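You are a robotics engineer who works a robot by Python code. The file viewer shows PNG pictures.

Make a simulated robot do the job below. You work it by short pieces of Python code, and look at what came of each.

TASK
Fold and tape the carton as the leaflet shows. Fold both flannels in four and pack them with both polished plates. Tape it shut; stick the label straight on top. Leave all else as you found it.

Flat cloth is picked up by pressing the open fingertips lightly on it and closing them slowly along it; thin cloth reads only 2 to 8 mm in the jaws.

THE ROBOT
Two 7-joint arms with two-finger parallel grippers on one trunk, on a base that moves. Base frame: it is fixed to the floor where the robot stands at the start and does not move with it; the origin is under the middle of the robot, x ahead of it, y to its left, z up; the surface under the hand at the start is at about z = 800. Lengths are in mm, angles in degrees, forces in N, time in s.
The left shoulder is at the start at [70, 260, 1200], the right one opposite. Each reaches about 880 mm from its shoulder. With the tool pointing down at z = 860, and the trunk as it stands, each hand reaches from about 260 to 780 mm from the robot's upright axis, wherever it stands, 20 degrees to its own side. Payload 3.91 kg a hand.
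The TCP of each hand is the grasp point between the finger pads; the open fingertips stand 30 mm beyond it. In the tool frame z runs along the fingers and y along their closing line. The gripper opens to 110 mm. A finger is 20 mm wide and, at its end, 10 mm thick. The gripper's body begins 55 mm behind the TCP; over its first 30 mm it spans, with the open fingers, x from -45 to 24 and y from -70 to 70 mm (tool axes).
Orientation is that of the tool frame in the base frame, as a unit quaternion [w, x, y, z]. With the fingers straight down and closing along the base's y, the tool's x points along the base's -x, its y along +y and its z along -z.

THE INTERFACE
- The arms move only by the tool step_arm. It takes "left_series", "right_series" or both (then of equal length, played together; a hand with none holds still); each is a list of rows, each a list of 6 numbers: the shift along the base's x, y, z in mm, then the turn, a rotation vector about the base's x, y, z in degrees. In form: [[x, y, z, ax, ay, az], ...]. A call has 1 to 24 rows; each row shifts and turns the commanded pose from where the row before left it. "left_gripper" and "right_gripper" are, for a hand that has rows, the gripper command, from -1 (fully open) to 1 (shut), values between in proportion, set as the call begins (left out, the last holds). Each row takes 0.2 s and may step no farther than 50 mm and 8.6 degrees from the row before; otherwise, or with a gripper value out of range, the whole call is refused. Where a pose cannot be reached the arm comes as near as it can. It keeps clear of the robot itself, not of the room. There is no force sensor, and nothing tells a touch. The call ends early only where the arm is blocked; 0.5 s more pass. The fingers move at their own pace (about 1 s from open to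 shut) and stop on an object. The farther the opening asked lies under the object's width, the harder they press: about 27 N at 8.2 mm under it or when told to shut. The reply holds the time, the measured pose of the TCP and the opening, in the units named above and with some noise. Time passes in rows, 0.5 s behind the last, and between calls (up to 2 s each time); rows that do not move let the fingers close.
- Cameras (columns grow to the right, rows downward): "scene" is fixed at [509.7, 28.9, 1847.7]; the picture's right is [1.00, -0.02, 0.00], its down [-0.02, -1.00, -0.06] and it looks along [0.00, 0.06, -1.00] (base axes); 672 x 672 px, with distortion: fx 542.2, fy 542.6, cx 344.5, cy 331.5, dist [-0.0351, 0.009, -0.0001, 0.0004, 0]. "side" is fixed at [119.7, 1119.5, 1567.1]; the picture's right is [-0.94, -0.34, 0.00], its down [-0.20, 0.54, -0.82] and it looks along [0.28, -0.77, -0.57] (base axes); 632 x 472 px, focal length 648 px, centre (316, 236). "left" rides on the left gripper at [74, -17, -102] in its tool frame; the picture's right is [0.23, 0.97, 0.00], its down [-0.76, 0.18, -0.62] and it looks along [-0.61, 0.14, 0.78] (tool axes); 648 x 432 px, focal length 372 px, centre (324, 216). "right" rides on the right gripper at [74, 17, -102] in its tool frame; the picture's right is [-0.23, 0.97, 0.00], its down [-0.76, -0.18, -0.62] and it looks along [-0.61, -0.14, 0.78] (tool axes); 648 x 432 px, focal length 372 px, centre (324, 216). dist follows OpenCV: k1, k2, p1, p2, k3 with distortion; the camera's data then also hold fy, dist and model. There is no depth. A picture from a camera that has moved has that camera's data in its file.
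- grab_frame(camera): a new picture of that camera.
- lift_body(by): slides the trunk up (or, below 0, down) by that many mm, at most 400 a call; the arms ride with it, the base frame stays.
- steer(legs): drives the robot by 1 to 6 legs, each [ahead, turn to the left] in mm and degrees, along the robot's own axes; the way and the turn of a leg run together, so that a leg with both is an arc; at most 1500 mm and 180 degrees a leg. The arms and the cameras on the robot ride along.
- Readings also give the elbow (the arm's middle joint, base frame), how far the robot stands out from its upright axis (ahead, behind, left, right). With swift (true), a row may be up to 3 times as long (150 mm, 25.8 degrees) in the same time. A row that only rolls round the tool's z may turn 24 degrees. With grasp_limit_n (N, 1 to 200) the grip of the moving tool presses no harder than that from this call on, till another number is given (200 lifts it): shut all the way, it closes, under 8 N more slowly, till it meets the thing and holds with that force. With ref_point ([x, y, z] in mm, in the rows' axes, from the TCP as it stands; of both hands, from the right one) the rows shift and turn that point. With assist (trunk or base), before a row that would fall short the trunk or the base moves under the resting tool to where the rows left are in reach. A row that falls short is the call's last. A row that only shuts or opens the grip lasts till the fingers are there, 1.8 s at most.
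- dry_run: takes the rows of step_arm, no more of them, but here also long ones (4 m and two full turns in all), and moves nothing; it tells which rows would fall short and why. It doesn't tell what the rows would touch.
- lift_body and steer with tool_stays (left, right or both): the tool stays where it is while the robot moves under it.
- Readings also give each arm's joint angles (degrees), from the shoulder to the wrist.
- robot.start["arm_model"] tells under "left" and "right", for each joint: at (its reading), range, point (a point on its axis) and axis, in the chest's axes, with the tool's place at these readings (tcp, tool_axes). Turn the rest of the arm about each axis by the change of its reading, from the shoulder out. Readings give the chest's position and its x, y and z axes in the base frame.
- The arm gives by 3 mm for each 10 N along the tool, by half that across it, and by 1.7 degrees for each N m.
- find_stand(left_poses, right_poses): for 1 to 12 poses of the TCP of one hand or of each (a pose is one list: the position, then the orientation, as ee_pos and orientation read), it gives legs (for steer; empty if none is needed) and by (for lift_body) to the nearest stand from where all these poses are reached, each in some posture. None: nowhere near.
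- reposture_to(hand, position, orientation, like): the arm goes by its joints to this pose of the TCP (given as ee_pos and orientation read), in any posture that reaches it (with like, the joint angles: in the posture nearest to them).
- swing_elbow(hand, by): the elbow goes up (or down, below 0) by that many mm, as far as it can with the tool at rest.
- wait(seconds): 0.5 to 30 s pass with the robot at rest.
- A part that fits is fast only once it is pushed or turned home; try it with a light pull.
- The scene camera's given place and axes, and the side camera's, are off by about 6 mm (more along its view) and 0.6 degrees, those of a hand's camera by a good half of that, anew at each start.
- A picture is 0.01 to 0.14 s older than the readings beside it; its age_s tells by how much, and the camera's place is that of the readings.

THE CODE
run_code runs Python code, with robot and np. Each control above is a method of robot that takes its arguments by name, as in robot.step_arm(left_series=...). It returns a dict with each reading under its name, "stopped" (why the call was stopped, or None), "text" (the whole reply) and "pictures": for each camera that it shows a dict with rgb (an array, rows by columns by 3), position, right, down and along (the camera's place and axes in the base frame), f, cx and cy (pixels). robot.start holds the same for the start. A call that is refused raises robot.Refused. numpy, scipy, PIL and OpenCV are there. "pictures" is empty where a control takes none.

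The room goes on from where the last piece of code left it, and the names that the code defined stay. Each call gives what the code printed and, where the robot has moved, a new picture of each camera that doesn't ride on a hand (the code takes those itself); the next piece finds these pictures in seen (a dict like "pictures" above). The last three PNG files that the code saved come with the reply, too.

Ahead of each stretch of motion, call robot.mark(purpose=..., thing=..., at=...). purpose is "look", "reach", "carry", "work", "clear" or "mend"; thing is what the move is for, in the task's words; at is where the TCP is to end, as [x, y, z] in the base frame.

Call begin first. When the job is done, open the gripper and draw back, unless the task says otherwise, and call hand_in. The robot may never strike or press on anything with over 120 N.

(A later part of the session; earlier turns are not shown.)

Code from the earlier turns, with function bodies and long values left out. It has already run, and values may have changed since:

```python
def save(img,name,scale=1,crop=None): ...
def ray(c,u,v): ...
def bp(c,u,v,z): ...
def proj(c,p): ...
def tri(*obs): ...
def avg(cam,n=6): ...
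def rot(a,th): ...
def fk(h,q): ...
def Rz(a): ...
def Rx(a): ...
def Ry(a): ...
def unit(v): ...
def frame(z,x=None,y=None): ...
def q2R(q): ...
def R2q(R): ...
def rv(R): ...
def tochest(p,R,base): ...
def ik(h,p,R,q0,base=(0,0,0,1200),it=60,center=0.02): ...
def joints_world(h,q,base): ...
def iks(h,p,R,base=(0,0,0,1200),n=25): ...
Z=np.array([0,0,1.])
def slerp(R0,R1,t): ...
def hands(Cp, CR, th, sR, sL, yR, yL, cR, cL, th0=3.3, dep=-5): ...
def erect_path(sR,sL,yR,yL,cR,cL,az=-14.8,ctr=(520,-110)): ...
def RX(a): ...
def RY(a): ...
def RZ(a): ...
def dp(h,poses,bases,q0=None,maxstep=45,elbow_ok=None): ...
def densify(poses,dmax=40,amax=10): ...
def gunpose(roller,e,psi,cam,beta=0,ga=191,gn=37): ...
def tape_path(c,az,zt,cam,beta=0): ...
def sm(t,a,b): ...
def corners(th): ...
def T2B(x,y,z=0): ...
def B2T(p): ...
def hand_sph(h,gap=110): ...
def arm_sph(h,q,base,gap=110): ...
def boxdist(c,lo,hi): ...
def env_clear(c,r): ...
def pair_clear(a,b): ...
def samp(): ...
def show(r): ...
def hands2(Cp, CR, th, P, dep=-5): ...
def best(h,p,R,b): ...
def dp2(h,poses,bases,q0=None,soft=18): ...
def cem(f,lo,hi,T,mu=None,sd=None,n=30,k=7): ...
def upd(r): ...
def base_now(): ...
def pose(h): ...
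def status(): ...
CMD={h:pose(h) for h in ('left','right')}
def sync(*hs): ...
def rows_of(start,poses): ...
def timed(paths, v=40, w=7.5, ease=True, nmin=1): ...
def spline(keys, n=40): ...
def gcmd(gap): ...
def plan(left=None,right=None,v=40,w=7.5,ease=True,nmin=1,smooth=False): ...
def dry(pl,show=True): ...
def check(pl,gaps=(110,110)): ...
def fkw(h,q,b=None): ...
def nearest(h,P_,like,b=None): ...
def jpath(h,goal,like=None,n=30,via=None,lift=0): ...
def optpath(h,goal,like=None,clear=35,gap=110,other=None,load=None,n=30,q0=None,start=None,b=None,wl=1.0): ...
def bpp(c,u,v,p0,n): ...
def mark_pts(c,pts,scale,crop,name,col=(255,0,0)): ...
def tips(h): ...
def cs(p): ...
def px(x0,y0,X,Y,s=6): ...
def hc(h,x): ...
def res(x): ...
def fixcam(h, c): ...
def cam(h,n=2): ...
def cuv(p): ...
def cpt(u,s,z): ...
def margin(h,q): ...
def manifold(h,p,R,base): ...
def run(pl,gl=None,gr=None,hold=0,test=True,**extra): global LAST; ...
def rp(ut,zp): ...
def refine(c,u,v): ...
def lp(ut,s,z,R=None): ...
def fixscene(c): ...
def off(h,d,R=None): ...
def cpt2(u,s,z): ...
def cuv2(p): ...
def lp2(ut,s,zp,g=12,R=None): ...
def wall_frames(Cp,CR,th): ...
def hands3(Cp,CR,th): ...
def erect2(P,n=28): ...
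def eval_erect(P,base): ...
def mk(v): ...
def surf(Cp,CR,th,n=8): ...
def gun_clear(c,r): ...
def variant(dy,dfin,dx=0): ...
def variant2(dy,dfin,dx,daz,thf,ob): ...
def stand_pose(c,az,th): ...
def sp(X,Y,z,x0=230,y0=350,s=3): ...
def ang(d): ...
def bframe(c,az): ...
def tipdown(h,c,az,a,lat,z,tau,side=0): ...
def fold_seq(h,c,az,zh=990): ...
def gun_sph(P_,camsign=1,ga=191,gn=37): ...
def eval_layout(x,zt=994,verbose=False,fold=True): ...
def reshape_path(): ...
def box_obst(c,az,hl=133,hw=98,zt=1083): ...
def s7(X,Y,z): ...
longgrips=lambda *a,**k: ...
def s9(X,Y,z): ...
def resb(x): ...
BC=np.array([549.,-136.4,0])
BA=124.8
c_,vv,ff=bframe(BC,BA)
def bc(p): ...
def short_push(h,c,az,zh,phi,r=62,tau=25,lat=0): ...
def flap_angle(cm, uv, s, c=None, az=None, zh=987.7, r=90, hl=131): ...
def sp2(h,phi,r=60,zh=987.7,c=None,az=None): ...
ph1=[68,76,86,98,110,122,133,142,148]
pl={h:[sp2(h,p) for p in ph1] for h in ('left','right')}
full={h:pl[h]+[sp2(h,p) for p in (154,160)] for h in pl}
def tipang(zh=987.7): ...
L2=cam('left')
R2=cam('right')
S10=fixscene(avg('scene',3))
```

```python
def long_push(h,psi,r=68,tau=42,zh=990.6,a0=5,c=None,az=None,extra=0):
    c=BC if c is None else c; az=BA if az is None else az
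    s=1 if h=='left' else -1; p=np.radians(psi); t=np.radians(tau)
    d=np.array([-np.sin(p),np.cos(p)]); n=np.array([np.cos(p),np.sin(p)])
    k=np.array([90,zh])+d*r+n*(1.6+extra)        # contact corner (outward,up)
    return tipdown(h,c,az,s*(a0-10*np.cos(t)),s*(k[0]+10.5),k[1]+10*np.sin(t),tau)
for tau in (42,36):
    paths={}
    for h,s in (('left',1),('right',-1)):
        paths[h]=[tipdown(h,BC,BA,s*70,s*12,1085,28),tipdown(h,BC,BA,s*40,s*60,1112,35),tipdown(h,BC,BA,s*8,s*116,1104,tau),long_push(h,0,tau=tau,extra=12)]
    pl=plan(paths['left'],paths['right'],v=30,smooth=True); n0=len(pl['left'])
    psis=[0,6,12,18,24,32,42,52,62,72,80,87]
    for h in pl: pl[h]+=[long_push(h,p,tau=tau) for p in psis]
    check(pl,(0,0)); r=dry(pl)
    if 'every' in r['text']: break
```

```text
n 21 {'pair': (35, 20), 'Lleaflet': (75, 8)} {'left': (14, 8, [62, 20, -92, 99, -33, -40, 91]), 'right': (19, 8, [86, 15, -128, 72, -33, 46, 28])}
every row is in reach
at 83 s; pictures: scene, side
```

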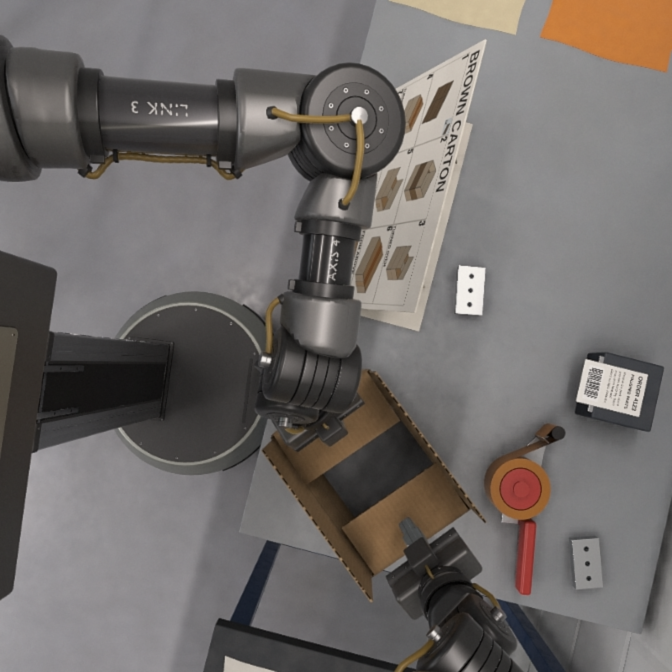

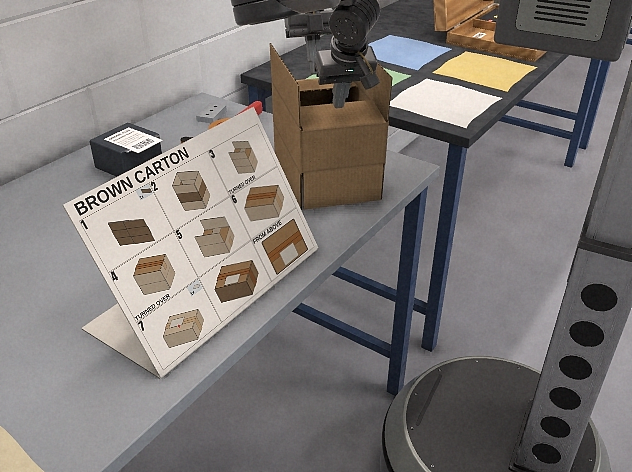

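```python
robot.mark(purpose='work',thing='carton',at=pl['left'][-1][0].tolist())
ok=run({h:pl[h][:n0+6] for h in pl})
e=max(np.linalg.norm(pose(h)[0]-CMD[h][0]) for h in CMD); print(e)
save(avg('side',2),'d0.png',5,(260,10,410,215))
if ok and e<3.2:
    run({h:pl[h][n0+6:] for h in pl})
L2=cam('left');R2=cam('right'); save(np.concatenate([L2['rgb'],R2['rgb']],1),'lr.png',1); save(avg('side',3),'d1.png',5,(260,10,410,215)); status()
```

```text
err {'left': ([3.4, 5.2, 3.9], 1.3, 0.0), 'right': ([-4.5, -3.1, 3.1], 0.8, 0.0)}
left joints allow a turn about the tool's z of: [300.0, -110.0]
right joints allow a turn about the tool's z of: [160.0, -210.0]
7.377331300035404
left [ 596.4  -79.1 1082. ] z [0.4, -0.54, -0.74] x [-0.42, 0.61, -0.67] gap 0.0 q [71, 24, -92, 103, -40, -36, 100]
right [ 500.5 -191.6 1081.2] z [-0.39, 0.54, -0.74] x [0.42, -0.61, -0.67] gap 0.0 q [85, 25, -109, 84, -55, 38, 21]
base [42.7, -18.5, -7.4, 1426.3] t 86.7
at 87 s; pictures: scene, side, d0.png, lr.png, d1.png
```

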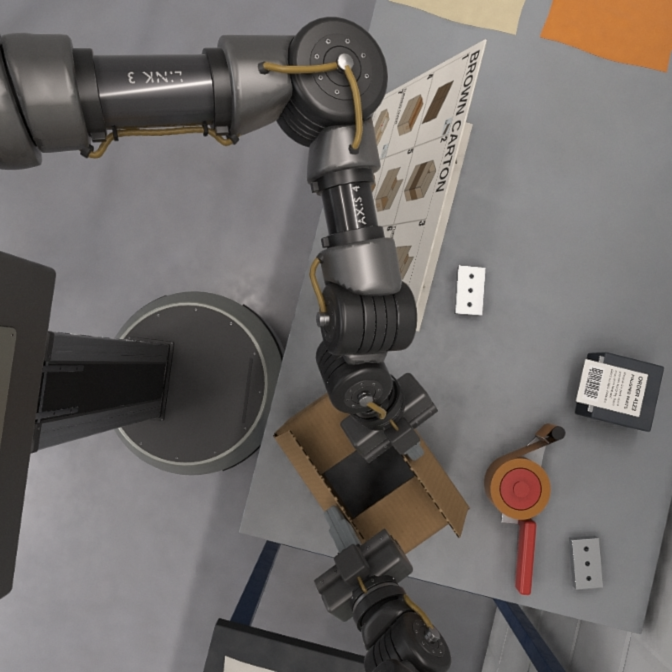

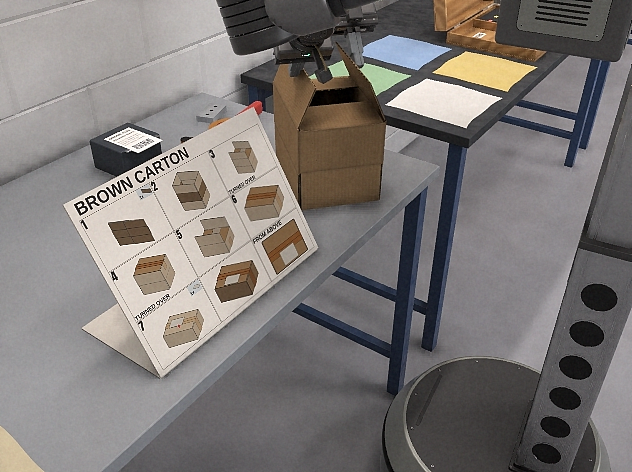

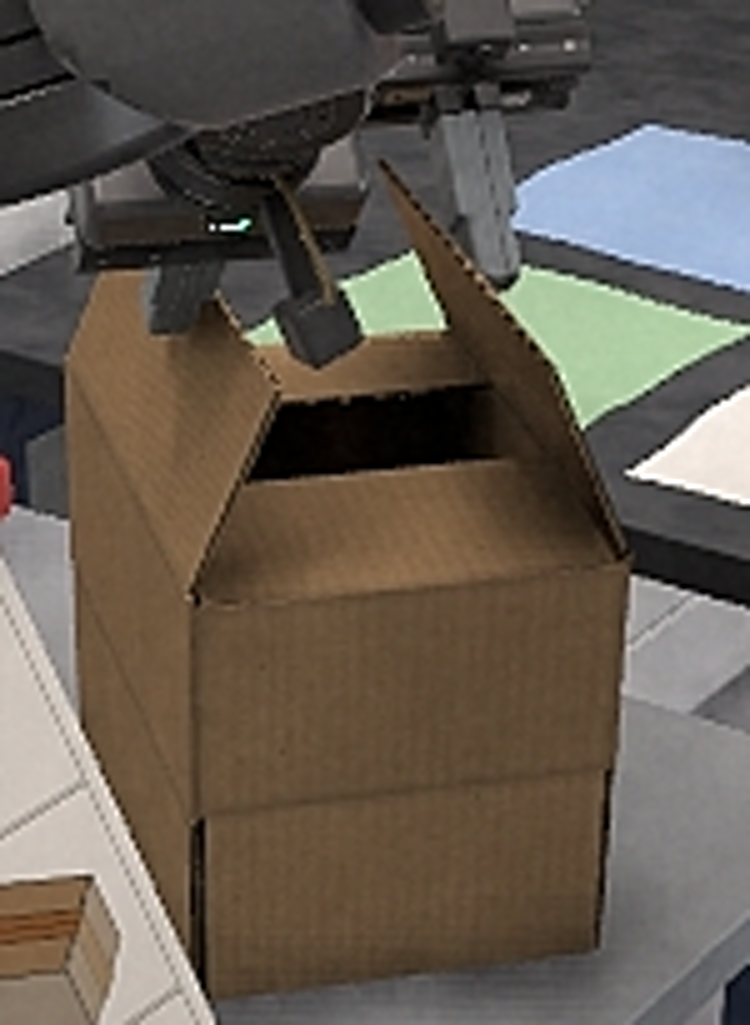

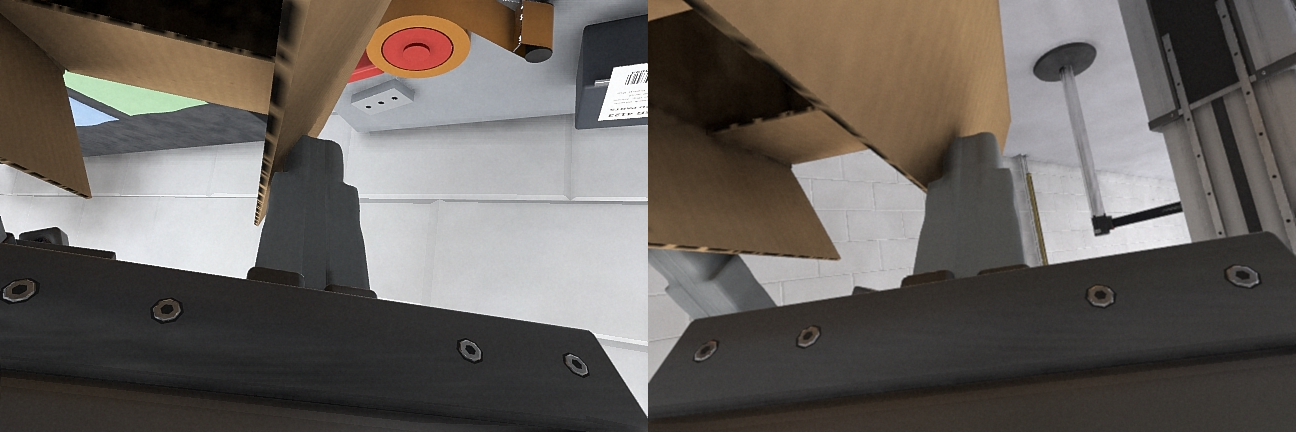

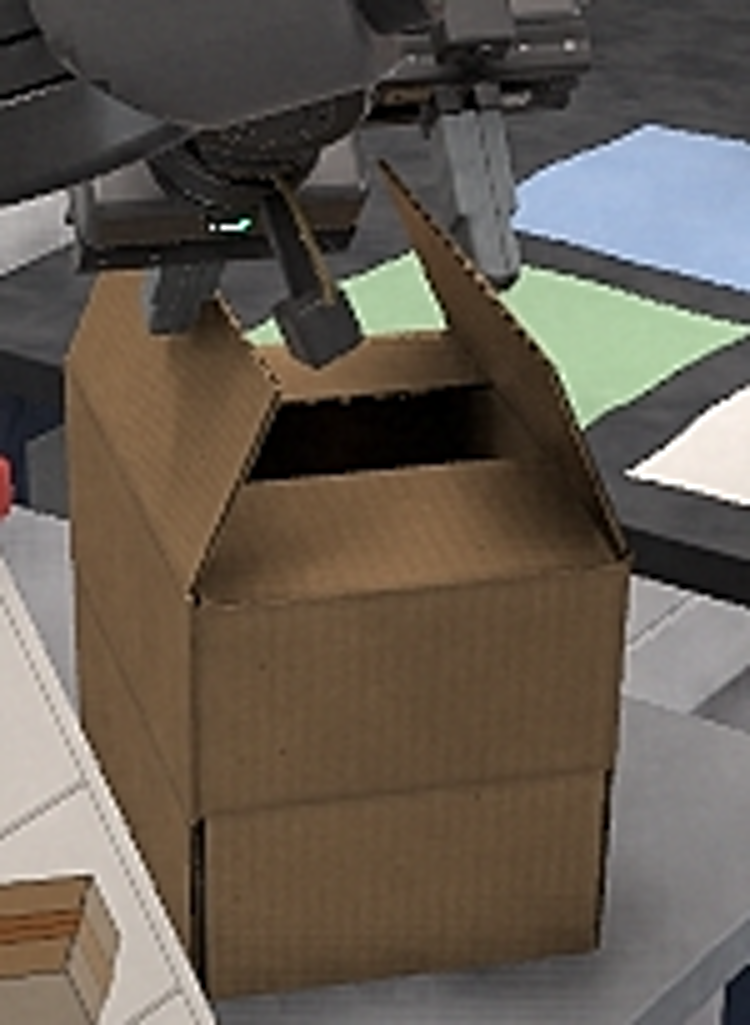

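```python
save(L2,'l.png',4,(0,0,320,240)); save(R2,'r.png',4,(0,0,320,270))
S11=fixscene(avg('scene',3)); save(S11,'s1.png',5,(265,380,480,590))
for h in ('left','right'):
    p,R=pose(h); s=1 if h=='left' else -1
    ys=-np.sign(R[:,1]@ff*s); q=bc(p+R@[10,ys*10.5,30]); print(h,q,np.degrees(np.arctan2(90-abs(q[1]),q[2]-990.6)),bc(p)-bc(CMD[h][0]))
```

```text
left [   7.1   61.8 1052.9] 24.36688303687431 [2.4 5.8 3.9]
right [  -4.8  -61.2 1052.1] 25.044152758952237 [-0.  -5.5  3.1]
at 87 s; pictures: l.png, r.png, s1.png
```

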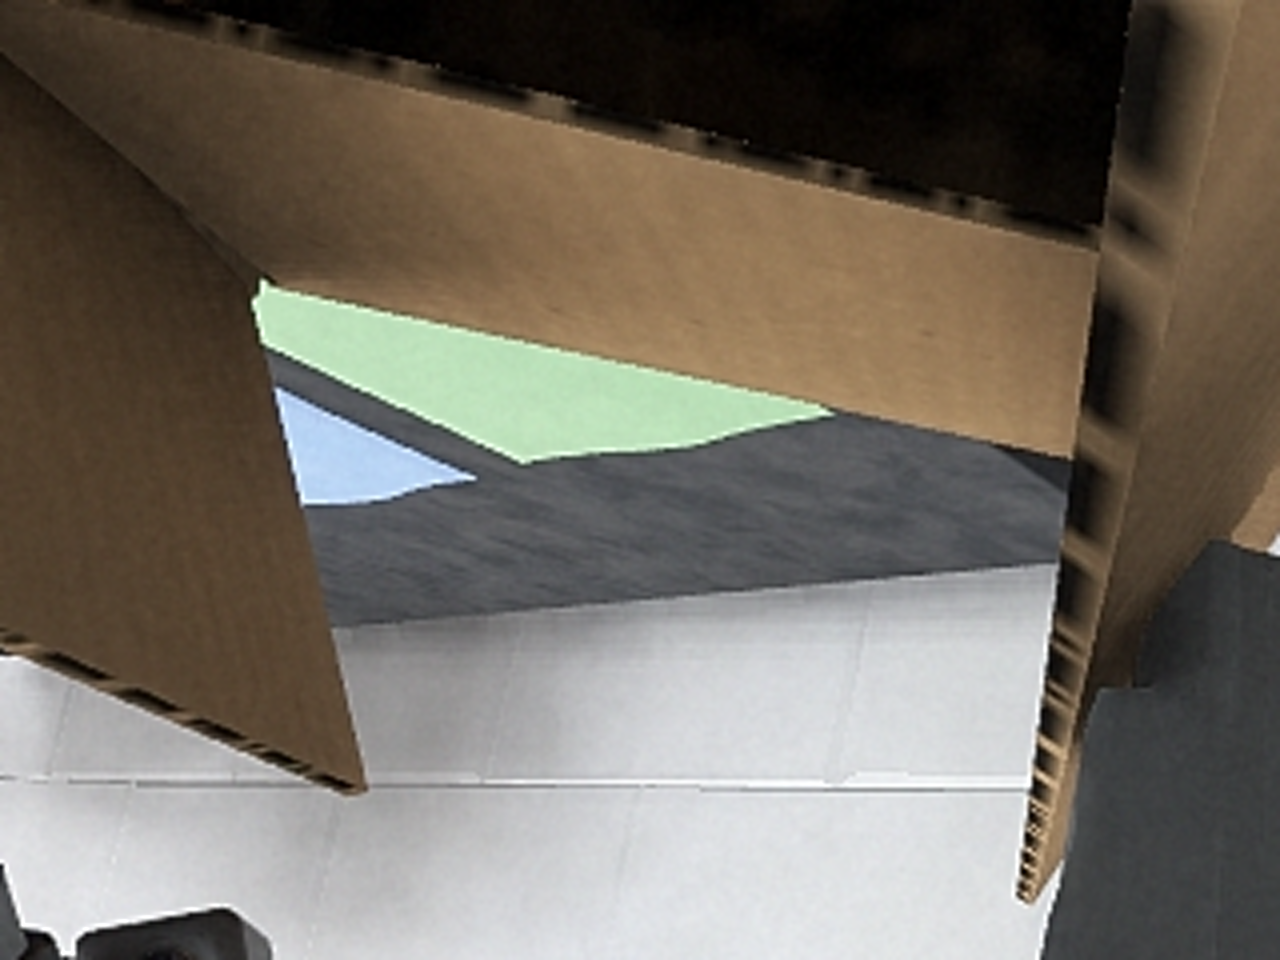

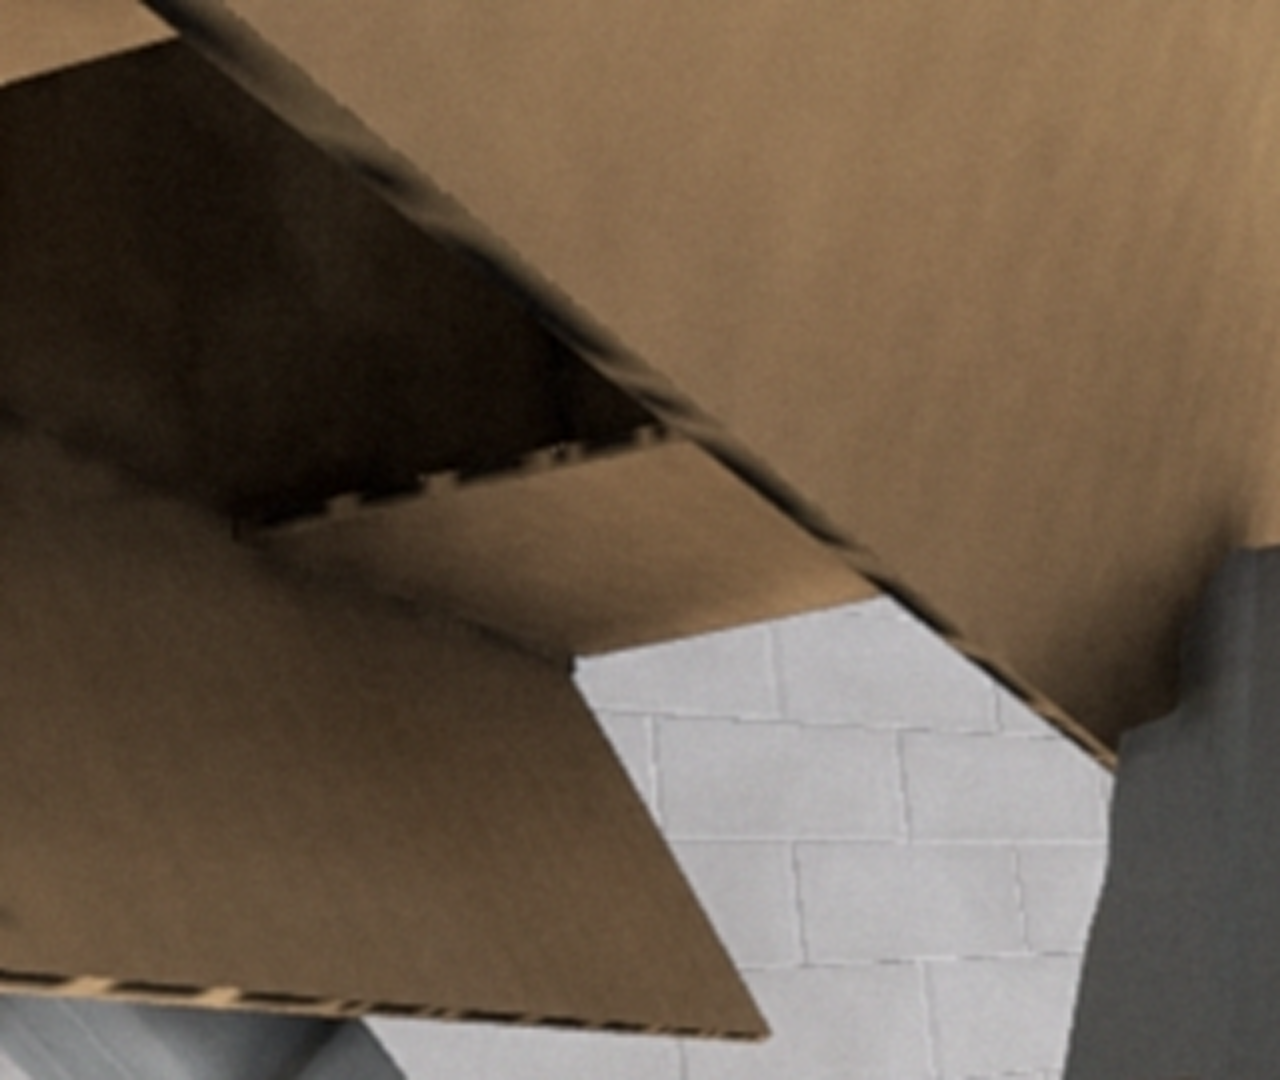

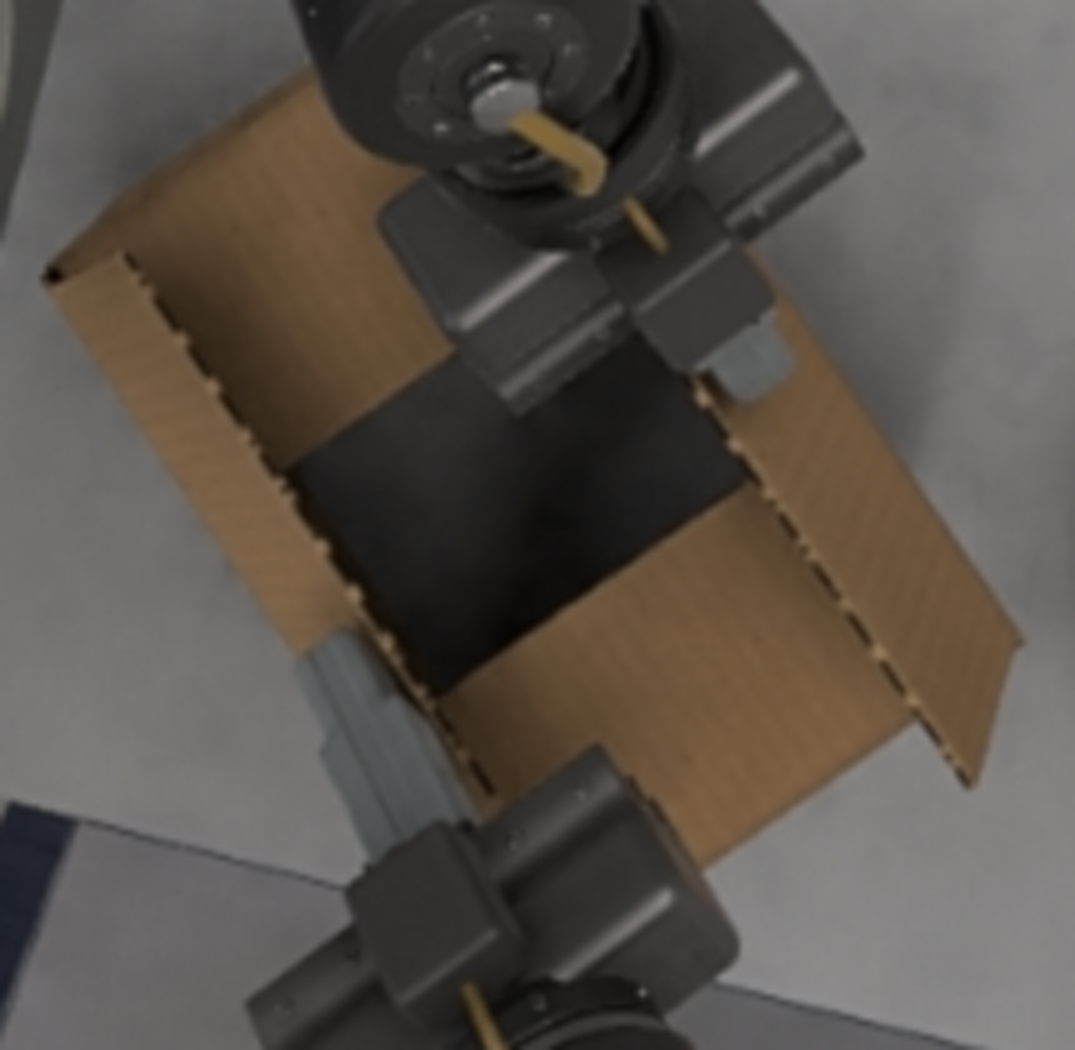

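```python
print([flap_angle(L2,px(0,0,X,Y,4),-1,r=90)[0:2] for X,Y in ((400,88),(1000,228))])
print([flap_angle(R2,px(0,0,X,Y,4),1,r=90)[0:2] for X,Y in ((300,528),(650,445))])
print('hinge',bc(bp(L2,*px(0,0,560,348,4),989.3)),bc(bp(R2,*px(0,0,750,625,4),989.3)))
for z in (989.3,994,1000): print(z,bc(bp(L2,*px(0,0,400,88,4),z)),bc(bp(R2,*px(0,0,300,528,4),z)))
```

```text
[[(np.float64(84.1), np.float64(-35.9)), (np.float64(-145.2), np.float64(-107.3))], [(np.float64(83.7), np.float64(36.9)), (np.float64(-144.6), np.float64(21.4))]]
[[(np.float64(83.2), np.float64(75.9)), (np.float64(-144.9), np.float64(200.9))], [(np.float64(83.0), np.float64(19.9)), (np.float64(-144.6), np.float64(101.8))]]
hinge [-125.7  -42.9  989.3] [131.8  53.9 989.3]
989.3 [-54.5 -42.5 989.3] [ 56.9  89.4 989.3]
994 [-46.6 -38.5 994. ] [ 49.1  82.5 994. ]
1000 [ -36.4  -33.3 1000. ] [  39.    73.6 1000. ]
at 87 s; pictures: none, as the robot has not moved
```

```python
def lpinfo():
    for h in ('left','right'):
        p,R=pose(h); s=1 if h=='left' else -1
        ys=-np.sign(R[:,1]@ff*s); q=bc(p+R@[10,ys*10.5,30]); print(h,q,round(np.degrees(np.arctan2(90-abs(q[1]),q[2]-990.6)),1),bc(p)-bc(CMD[h][0]))
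robot.mark(purpose='mend',thing='carton',at=long_push('left',23)[0].tolist())
run({h:[long_push(h,p) for p in (27,23)] for h in ('left','right')}); lpinfo()
save(avg('side',3),'d1.png',5,(260,10,410,215))
```

```text
err {'left': ([0.2, 2.4, 1.3], 0.4, 0.0), 'right': ([-1.4, -0.7, 0.6], 0.4, 0.0)}
left joints allow a turn about the tool's z of: [300.0, -100.0]
right joints allow a turn about the tool's z of: [160.0, -210.0]
left [   6.8   66.6 1055.1] 20.0 [1.9 1.5 1.3]
right [  -4.7  -66.6 1054.4] 20.2 [ 0.2 -1.5  0.6]
at 88 s; pictures: scene, side, d1.png
```

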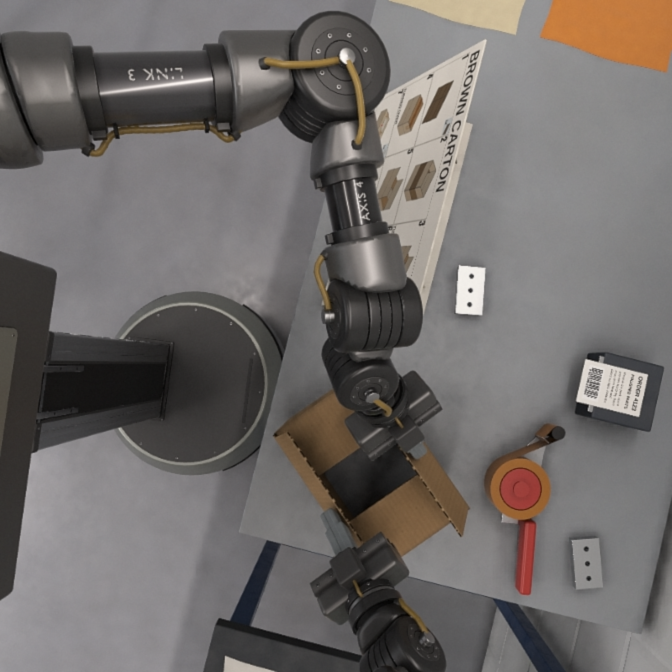

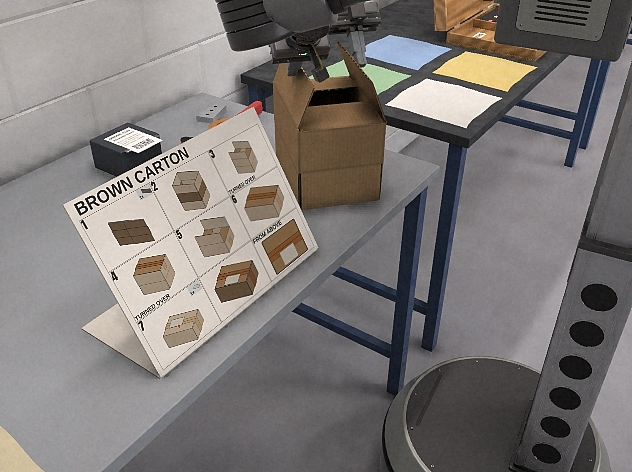

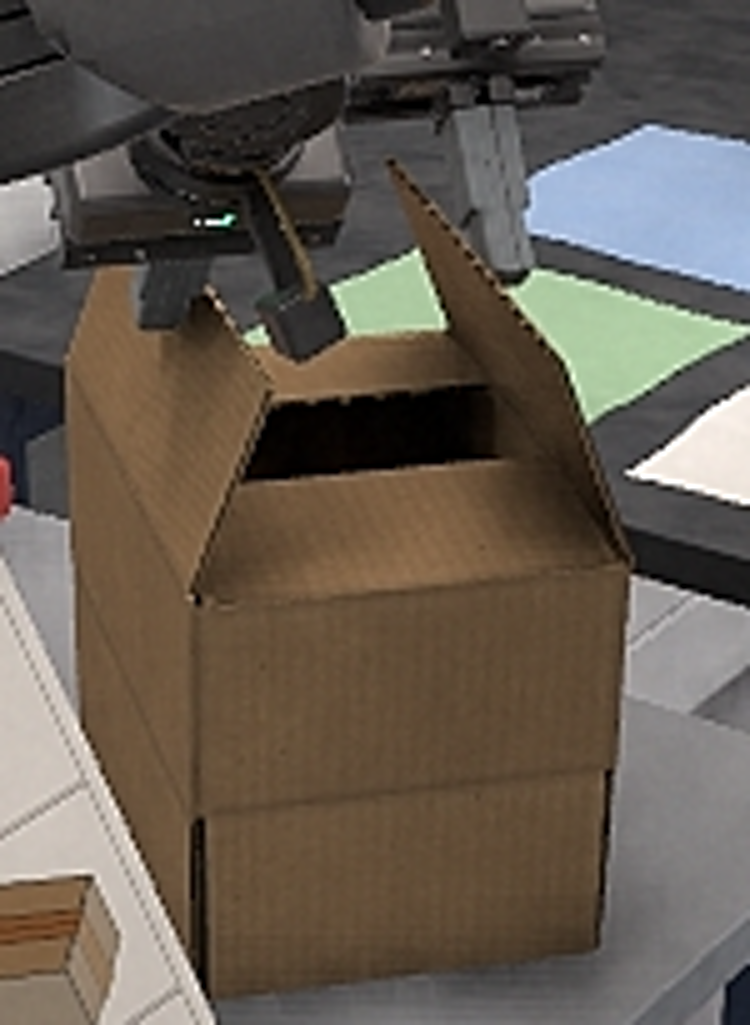

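```python
def sp2(h,phi,r=60,zh=987.7,c=None,az=None): return short_push(h,BC if c is None else c,BA if az is None else az,zh,phi,r,tau=float(np.interp(phi,[100,150,160,172],[23,11,7,3])))
paths={}
for h,s in (('left',1),('right',-1)):
    paths[h]=[long_push(h,10,r=72),tipdown(h,BC,BA,s*10,s*100,1104,40),tipdown(h,BC,BA,s*42,s*50,1112,33),tipdown(h,BC,BA,s*68,s*4,1075,26),sp2(h,66)]
pl=plan(paths['left'],paths['right'],v=30,smooth=True)
robot.mark(purpose='mend',thing='carton',at=sp2('left',172)[0].tolist())
if run(pl):
    L2=cam('left');R2=cam('right'); S11=fixscene(avg('scene',3)); save(S11,'s1.png',4,(250,355,500,615))
    a=mark_pts(S11,[BC+vv*x+ff*y+Z*1080.5 for x in (-129,-60,0,60,129) for y in (-90,-80,80,90)],4,(250,355,500,615),'s1.png')
    save(np.concatenate([L2['rgb'],R2['rgb']],1),'lr.png',1)
    full={h:[sp2(h,p) for p in (80,94,108,122,136,148,158,165,171)] for h in ('left','right')}; check(full,(0,0)); dry(full)
```

```text
err {'left': ([-1.3, 1.1, 1.2], 0.1, 0.0), 'right': ([-0.3, 0.0, 0.6], 0.3, 0.0)}
left joints allow a turn about the tool's z of: [320.0, -50.0]
right joints allow a turn about the tool's z of: [180.0, -210.0]
n 9 {} {'left': (17, 3, [75, 4, -111, 90, -65, -18, 128]), 'right': (20, 4, [79, 6, -119, 56, -58, 10, 13])}
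every row is in reach
at 90 s; pictures: scene, side, s1.png, lr.png
```

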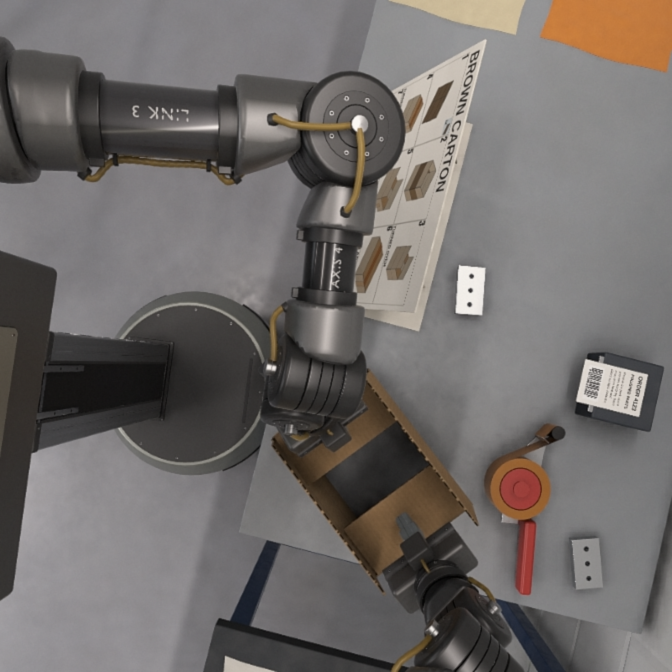

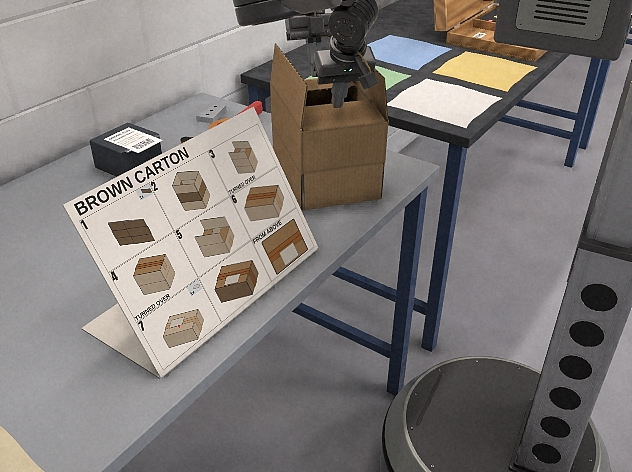

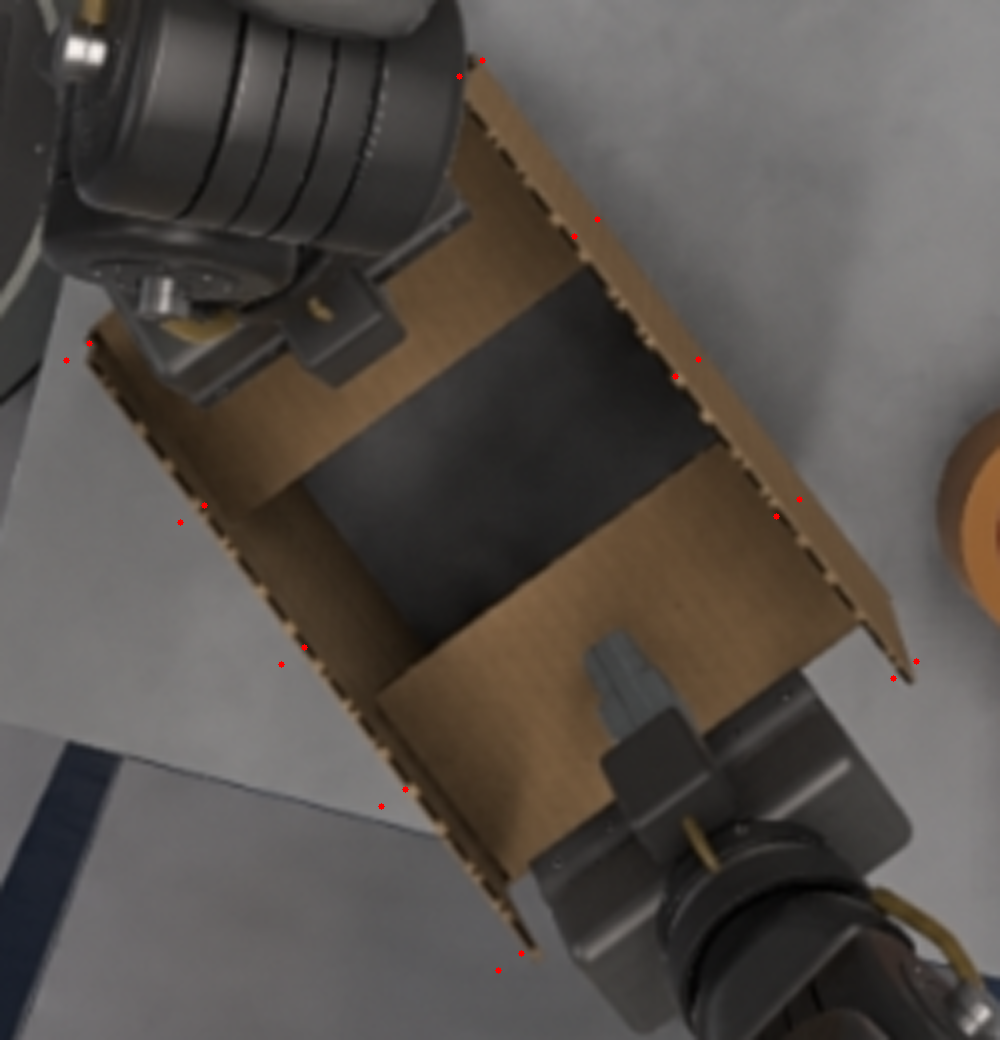

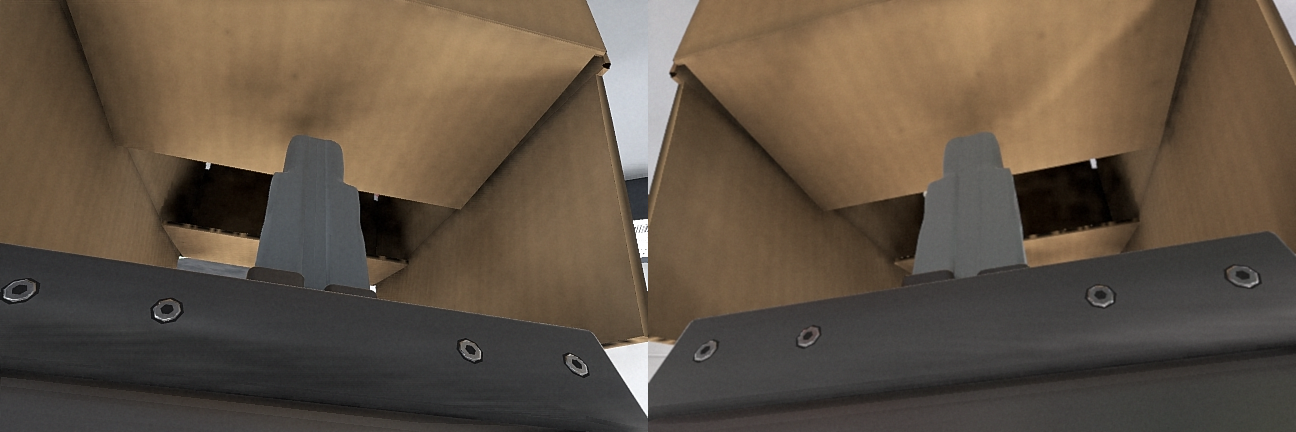

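```python
robot.mark(purpose='work',thing='carton',at=full['left'][-1][0].tolist())
run({h:full[h][:-1] for h in full}); tipang()
if max(np.linalg.norm(pose(h)[0]-CMD[h][0]) for h in CMD)<3.5:
    run({h:[sp2(h,170),sp2(h,173.5)] for h in full},hold=2); tipang()
robot.mark(purpose='clear',thing='carton',at=sp2('left',70)[0].tolist())
run({h:[sp2(h,p) for p in (168,158,145,130,115,100,85,70)] for h in ('left','right')})
L2=cam('left');R2=cam('right'); save(np.concatenate([L2['rgb'],R2['rgb']],1),'lr.png',1); save(avg('side',3),'d1.png',6,(260,30,410,215))
```

```text
err {'left': ([-1.6, 1.4, 1.1], 0.3, 0.0), 'right': ([-1.1, 0.4, 0.6], 0.2, 0.0)}
left joints allow a turn about the tool's z of: [310.0, -50.0]
right joints allow a turn about the tool's z of: [190.0, -200.0]
left [115.9  -0.5 931.3] 165.0
right [-112.9   -0.8  930.8] 162.4
err {'left': ([-0.1, 0.3, 1.7], 0.4, 0.0), 'right': ([-1.1, 0.9, 0.5], 0.4, 0.0)}
left joints allow a turn about the tool's z of: [310.0, -50.0]
right joints allow a turn about the tool's z of: [190.0, -200.0]
left [122.7   0.  929.9] 171.9
right [-121.1   -0.4  928.7] 170.4
err {'left': ([-1.3, 2.4, 1.1], 0.2, 0.0), 'right': ([-0.4, 0.3, 0.7], 0.4, 0.0)}
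left joints allow a turn about the tool's z of: [320.0, -50.0]
right joints allow a turn about the tool's z of: [170.0, -210.0]
at 95 s; pictures: scene, side, lr.png, d1.png
```

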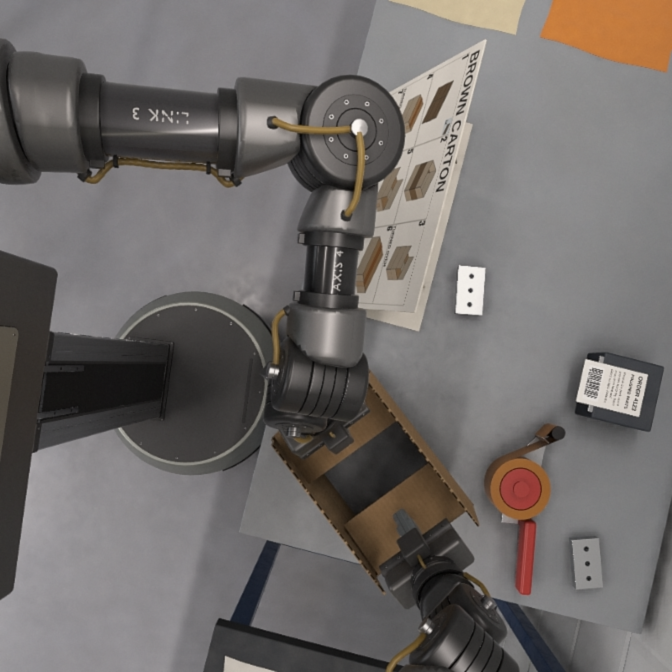

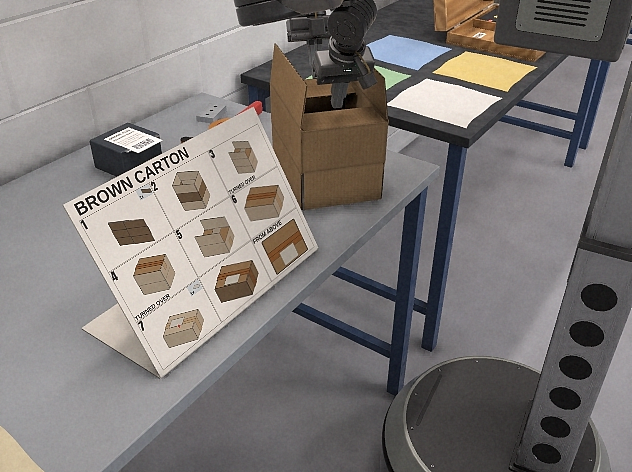

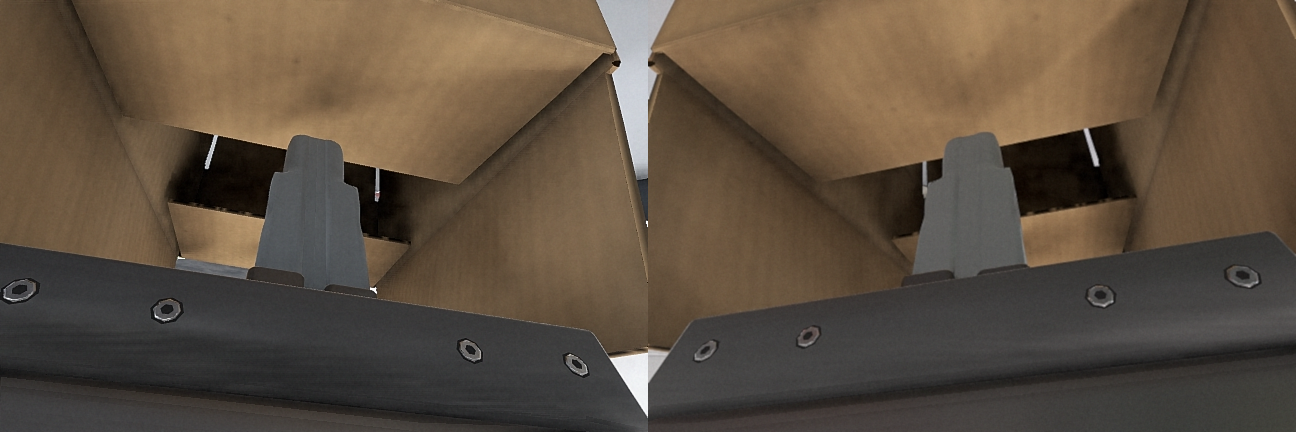

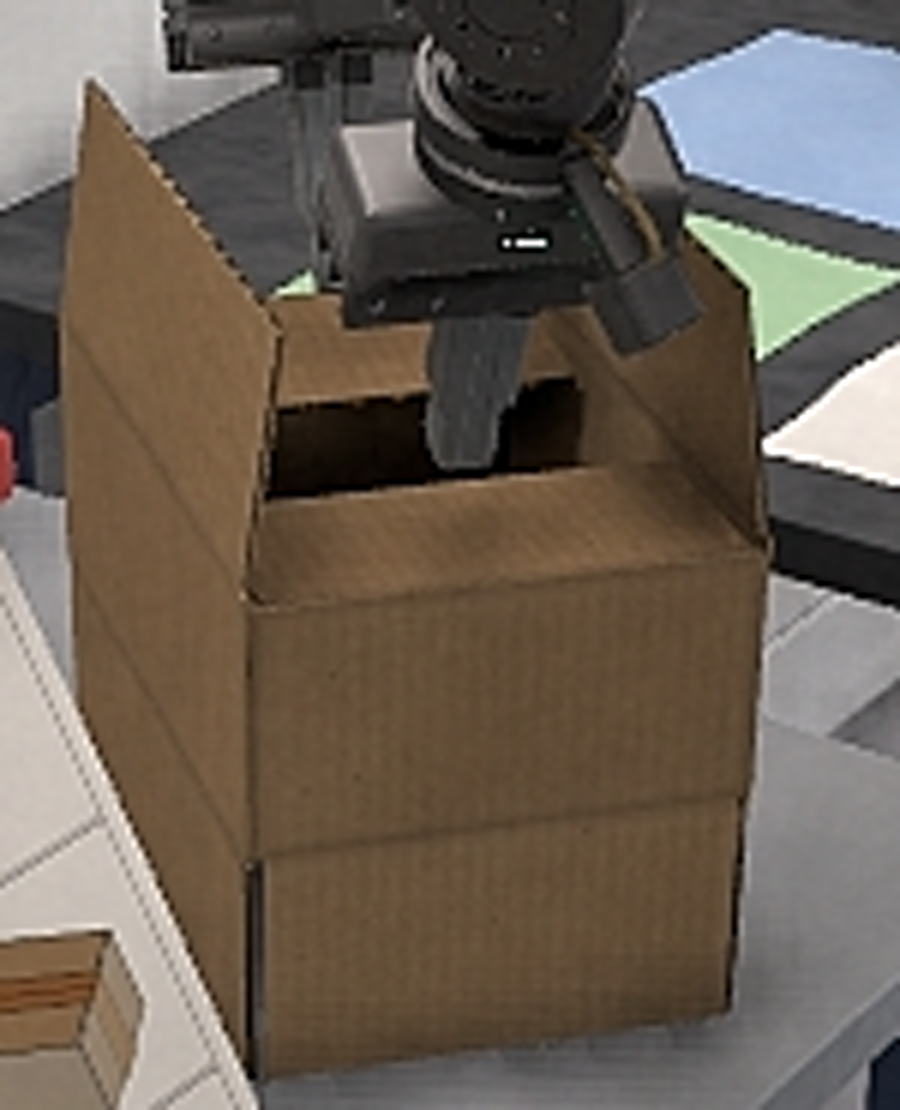

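```python
print(flap_angle(L2,(122,116),1)[1],flap_angle(L2,(461,184),1)[1],flap_angle(R2,(828-648,181),-1)[1],flap_angle(R2,(1152-648,117),-1)[1])
paths={}
for h,s in (('left',1),('right',-1)):
    paths[h]=[tipdown(h,BC,BA,s*68,s*6,1085,28),tipdown(h,BC,BA,s*40,s*55,1112,35),tipdown(h,BC,BA,s*8,s*108,1104,42),long_push(h,3,extra=8)]
pl=plan(paths['left'],paths['right'],v=30,smooth=True); n0=len(pl['left'])
psis=[6,14,22,30,40,50,60,70,79,86]
for h in pl: pl[h]+=[long_push(h,p) for p in psis]
robot.mark(purpose='work',thing='carton',at=pl['left'][-1][0].tolist())
ok=run({h:pl[h][:n0+4] for h in pl}); lpinfo()
e=max(np.linalg.norm(pose(h)[0]-CMD[h][0]) for h in CMD); print(e)
if ok and e<4.2:
    run({h:pl[h][n0+4:] for h in pl}); lpinfo()
L2=cam('left');R2=cam('right'); save(np.concatenate([L2['rgb'],R2['rgb']],1),'lr.png',1); save(avg('side',3),'d1.png',5,(260,10,410,215)); status()
```

```text
(np.float64(93.3), np.float64(-89.6)) (np.float64(93.7), np.float64(87.0)) (np.float64(92.6), np.float64(85.2)) (np.float64(91.5), np.float64(-83.3))
err {'left': ([0.7, 3.2, 2.5], 0.6, 0.0), 'right': ([-2.3, -0.7, 1.0], 0.6, 0.0)}
left joints allow a turn about the tool's z of: [300.0, -110.0]
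right joints allow a turn about the tool's z of: [160.0, -210.0]
left [   7.    60.1 1052.8] 25.7 [2.2 2.4 2.5]
right [  -4.   -59.9 1051.3] 26.4 [ 0.8 -2.3  1. ]
4.116471539893594
err {'left': ([-1.3, 0.5, 3.7], 0.4, 0.0), 'right': ([-1.2, 1.0, 3.0], 0.4, 0.0)}
left joints allow a turn about the tool's z of: [290.0, -140.0]
right joints allow a turn about the tool's z of: [170.0, -210.0]
left [   6.    21.5 1000.7] 81.6 [ 1.2 -0.8  3.7]
right [  -3.3  -22.6 1000. ] 82.0 [ 1.5 -0.4  3. ]
left [ 564.5 -102.7 1029.6] z [0.39, -0.55, -0.74] x [-0.42, 0.61, -0.67] gap 0.0 q [64, 20, -94, 100, -32, -40, 93]
right [ 531.  -168.6 1028.9] z [-0.38, 0.55, -0.74] x [0.42, -0.61, -0.67] gap 0.0 q [80, 16, -111, 68, -54, 41, 14]
base [42.9, -18.4, -7.4, 1426.1] t 100.2
at 100 s; pictures: scene, side, lr.png, d1.png
```

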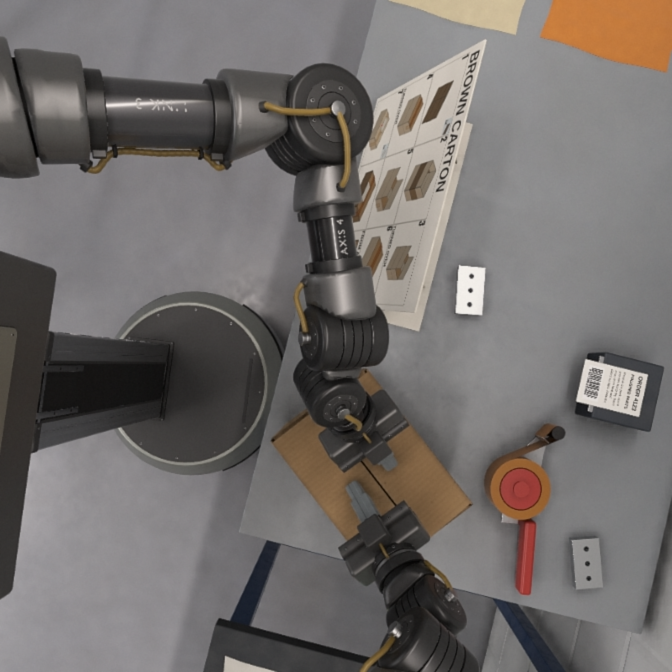

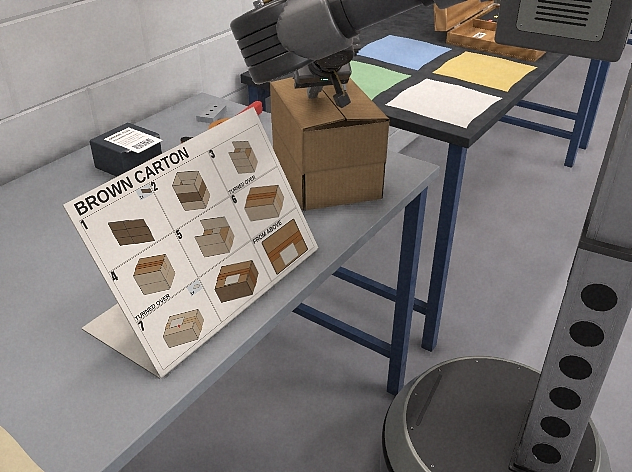

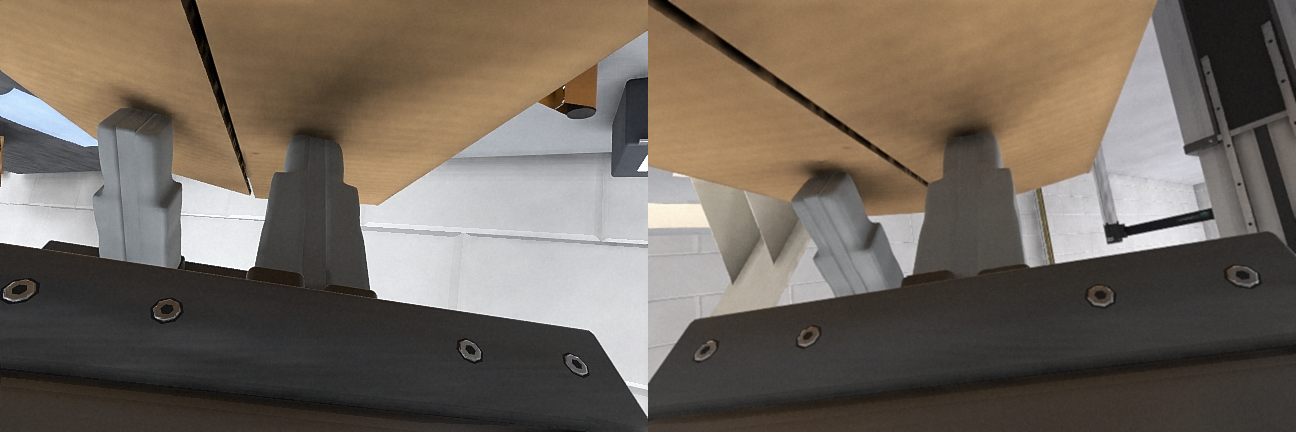

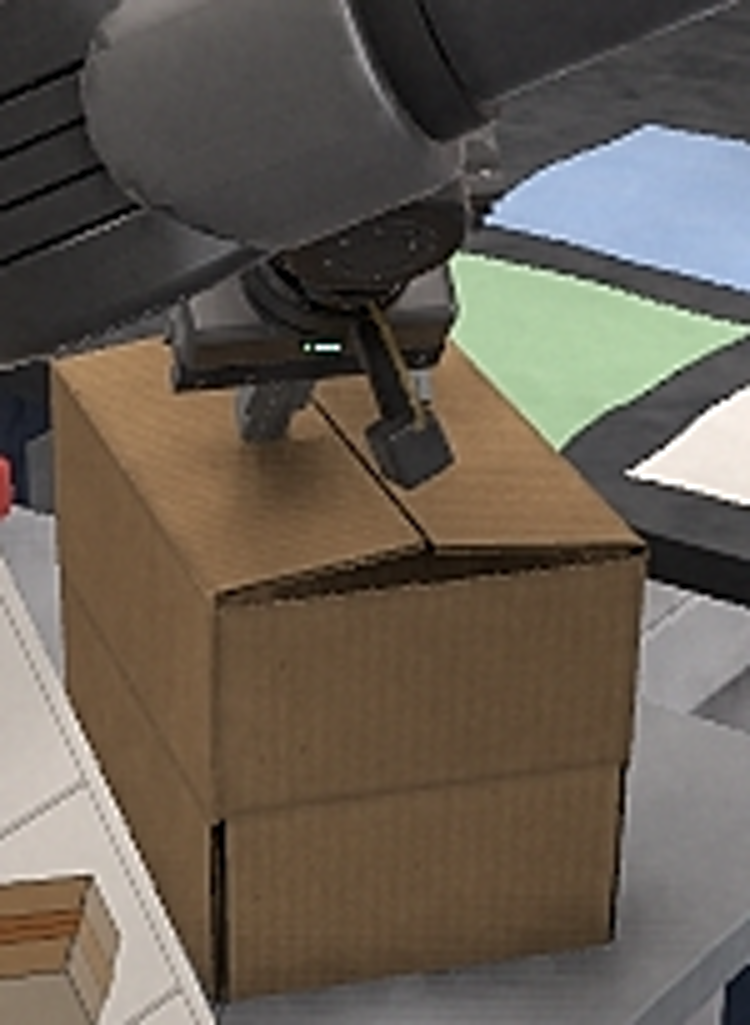

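```python
robot.mark(purpose='work',thing='carton',at=long_push('left',93)[0].tolist())
run({h:[long_push(h,90),long_push(h,93)] for h in ('left','right')}); lpinfo()
upd(robot.wait(seconds=3)); lpinfo()
save(avg('side',3),'d1.png',5,(260,10,410,215)); L2=cam('left');R2=cam('right'); save(np.concatenate([L2['rgb'],R2['rgb']],1),'lr.png',1)
S12=fixscene(avg('scene',3)); save(S12,'s1.png',4,(250,355,500,615))
```

```text
err {'left': ([-1.6, 0.5, 4.5], 0.4, 0.0), 'right': ([-0.9, 1.0, 4.2], 0.6, 0.0)}
left joints allow a turn about the tool's z of: [290.0, -140.0]
right joints allow a turn about the tool's z of: [170.0, -210.0]
left [  6.1  21.  993.2] 87.8 [ 1.3 -1.1  4.5]
right [ -3.4 -22.  993. ] 88.0 [ 1.4 -0.1  4.2]
left [  6.1  21.  993.2] 87.8 [ 1.3 -1.1  4.5]
right [ -3.4 -22.  993. ] 88.0 [ 1.4 -0.1  4.2]
at 104 s; pictures: scene, side, d1.png, lr.png, s1.png
```

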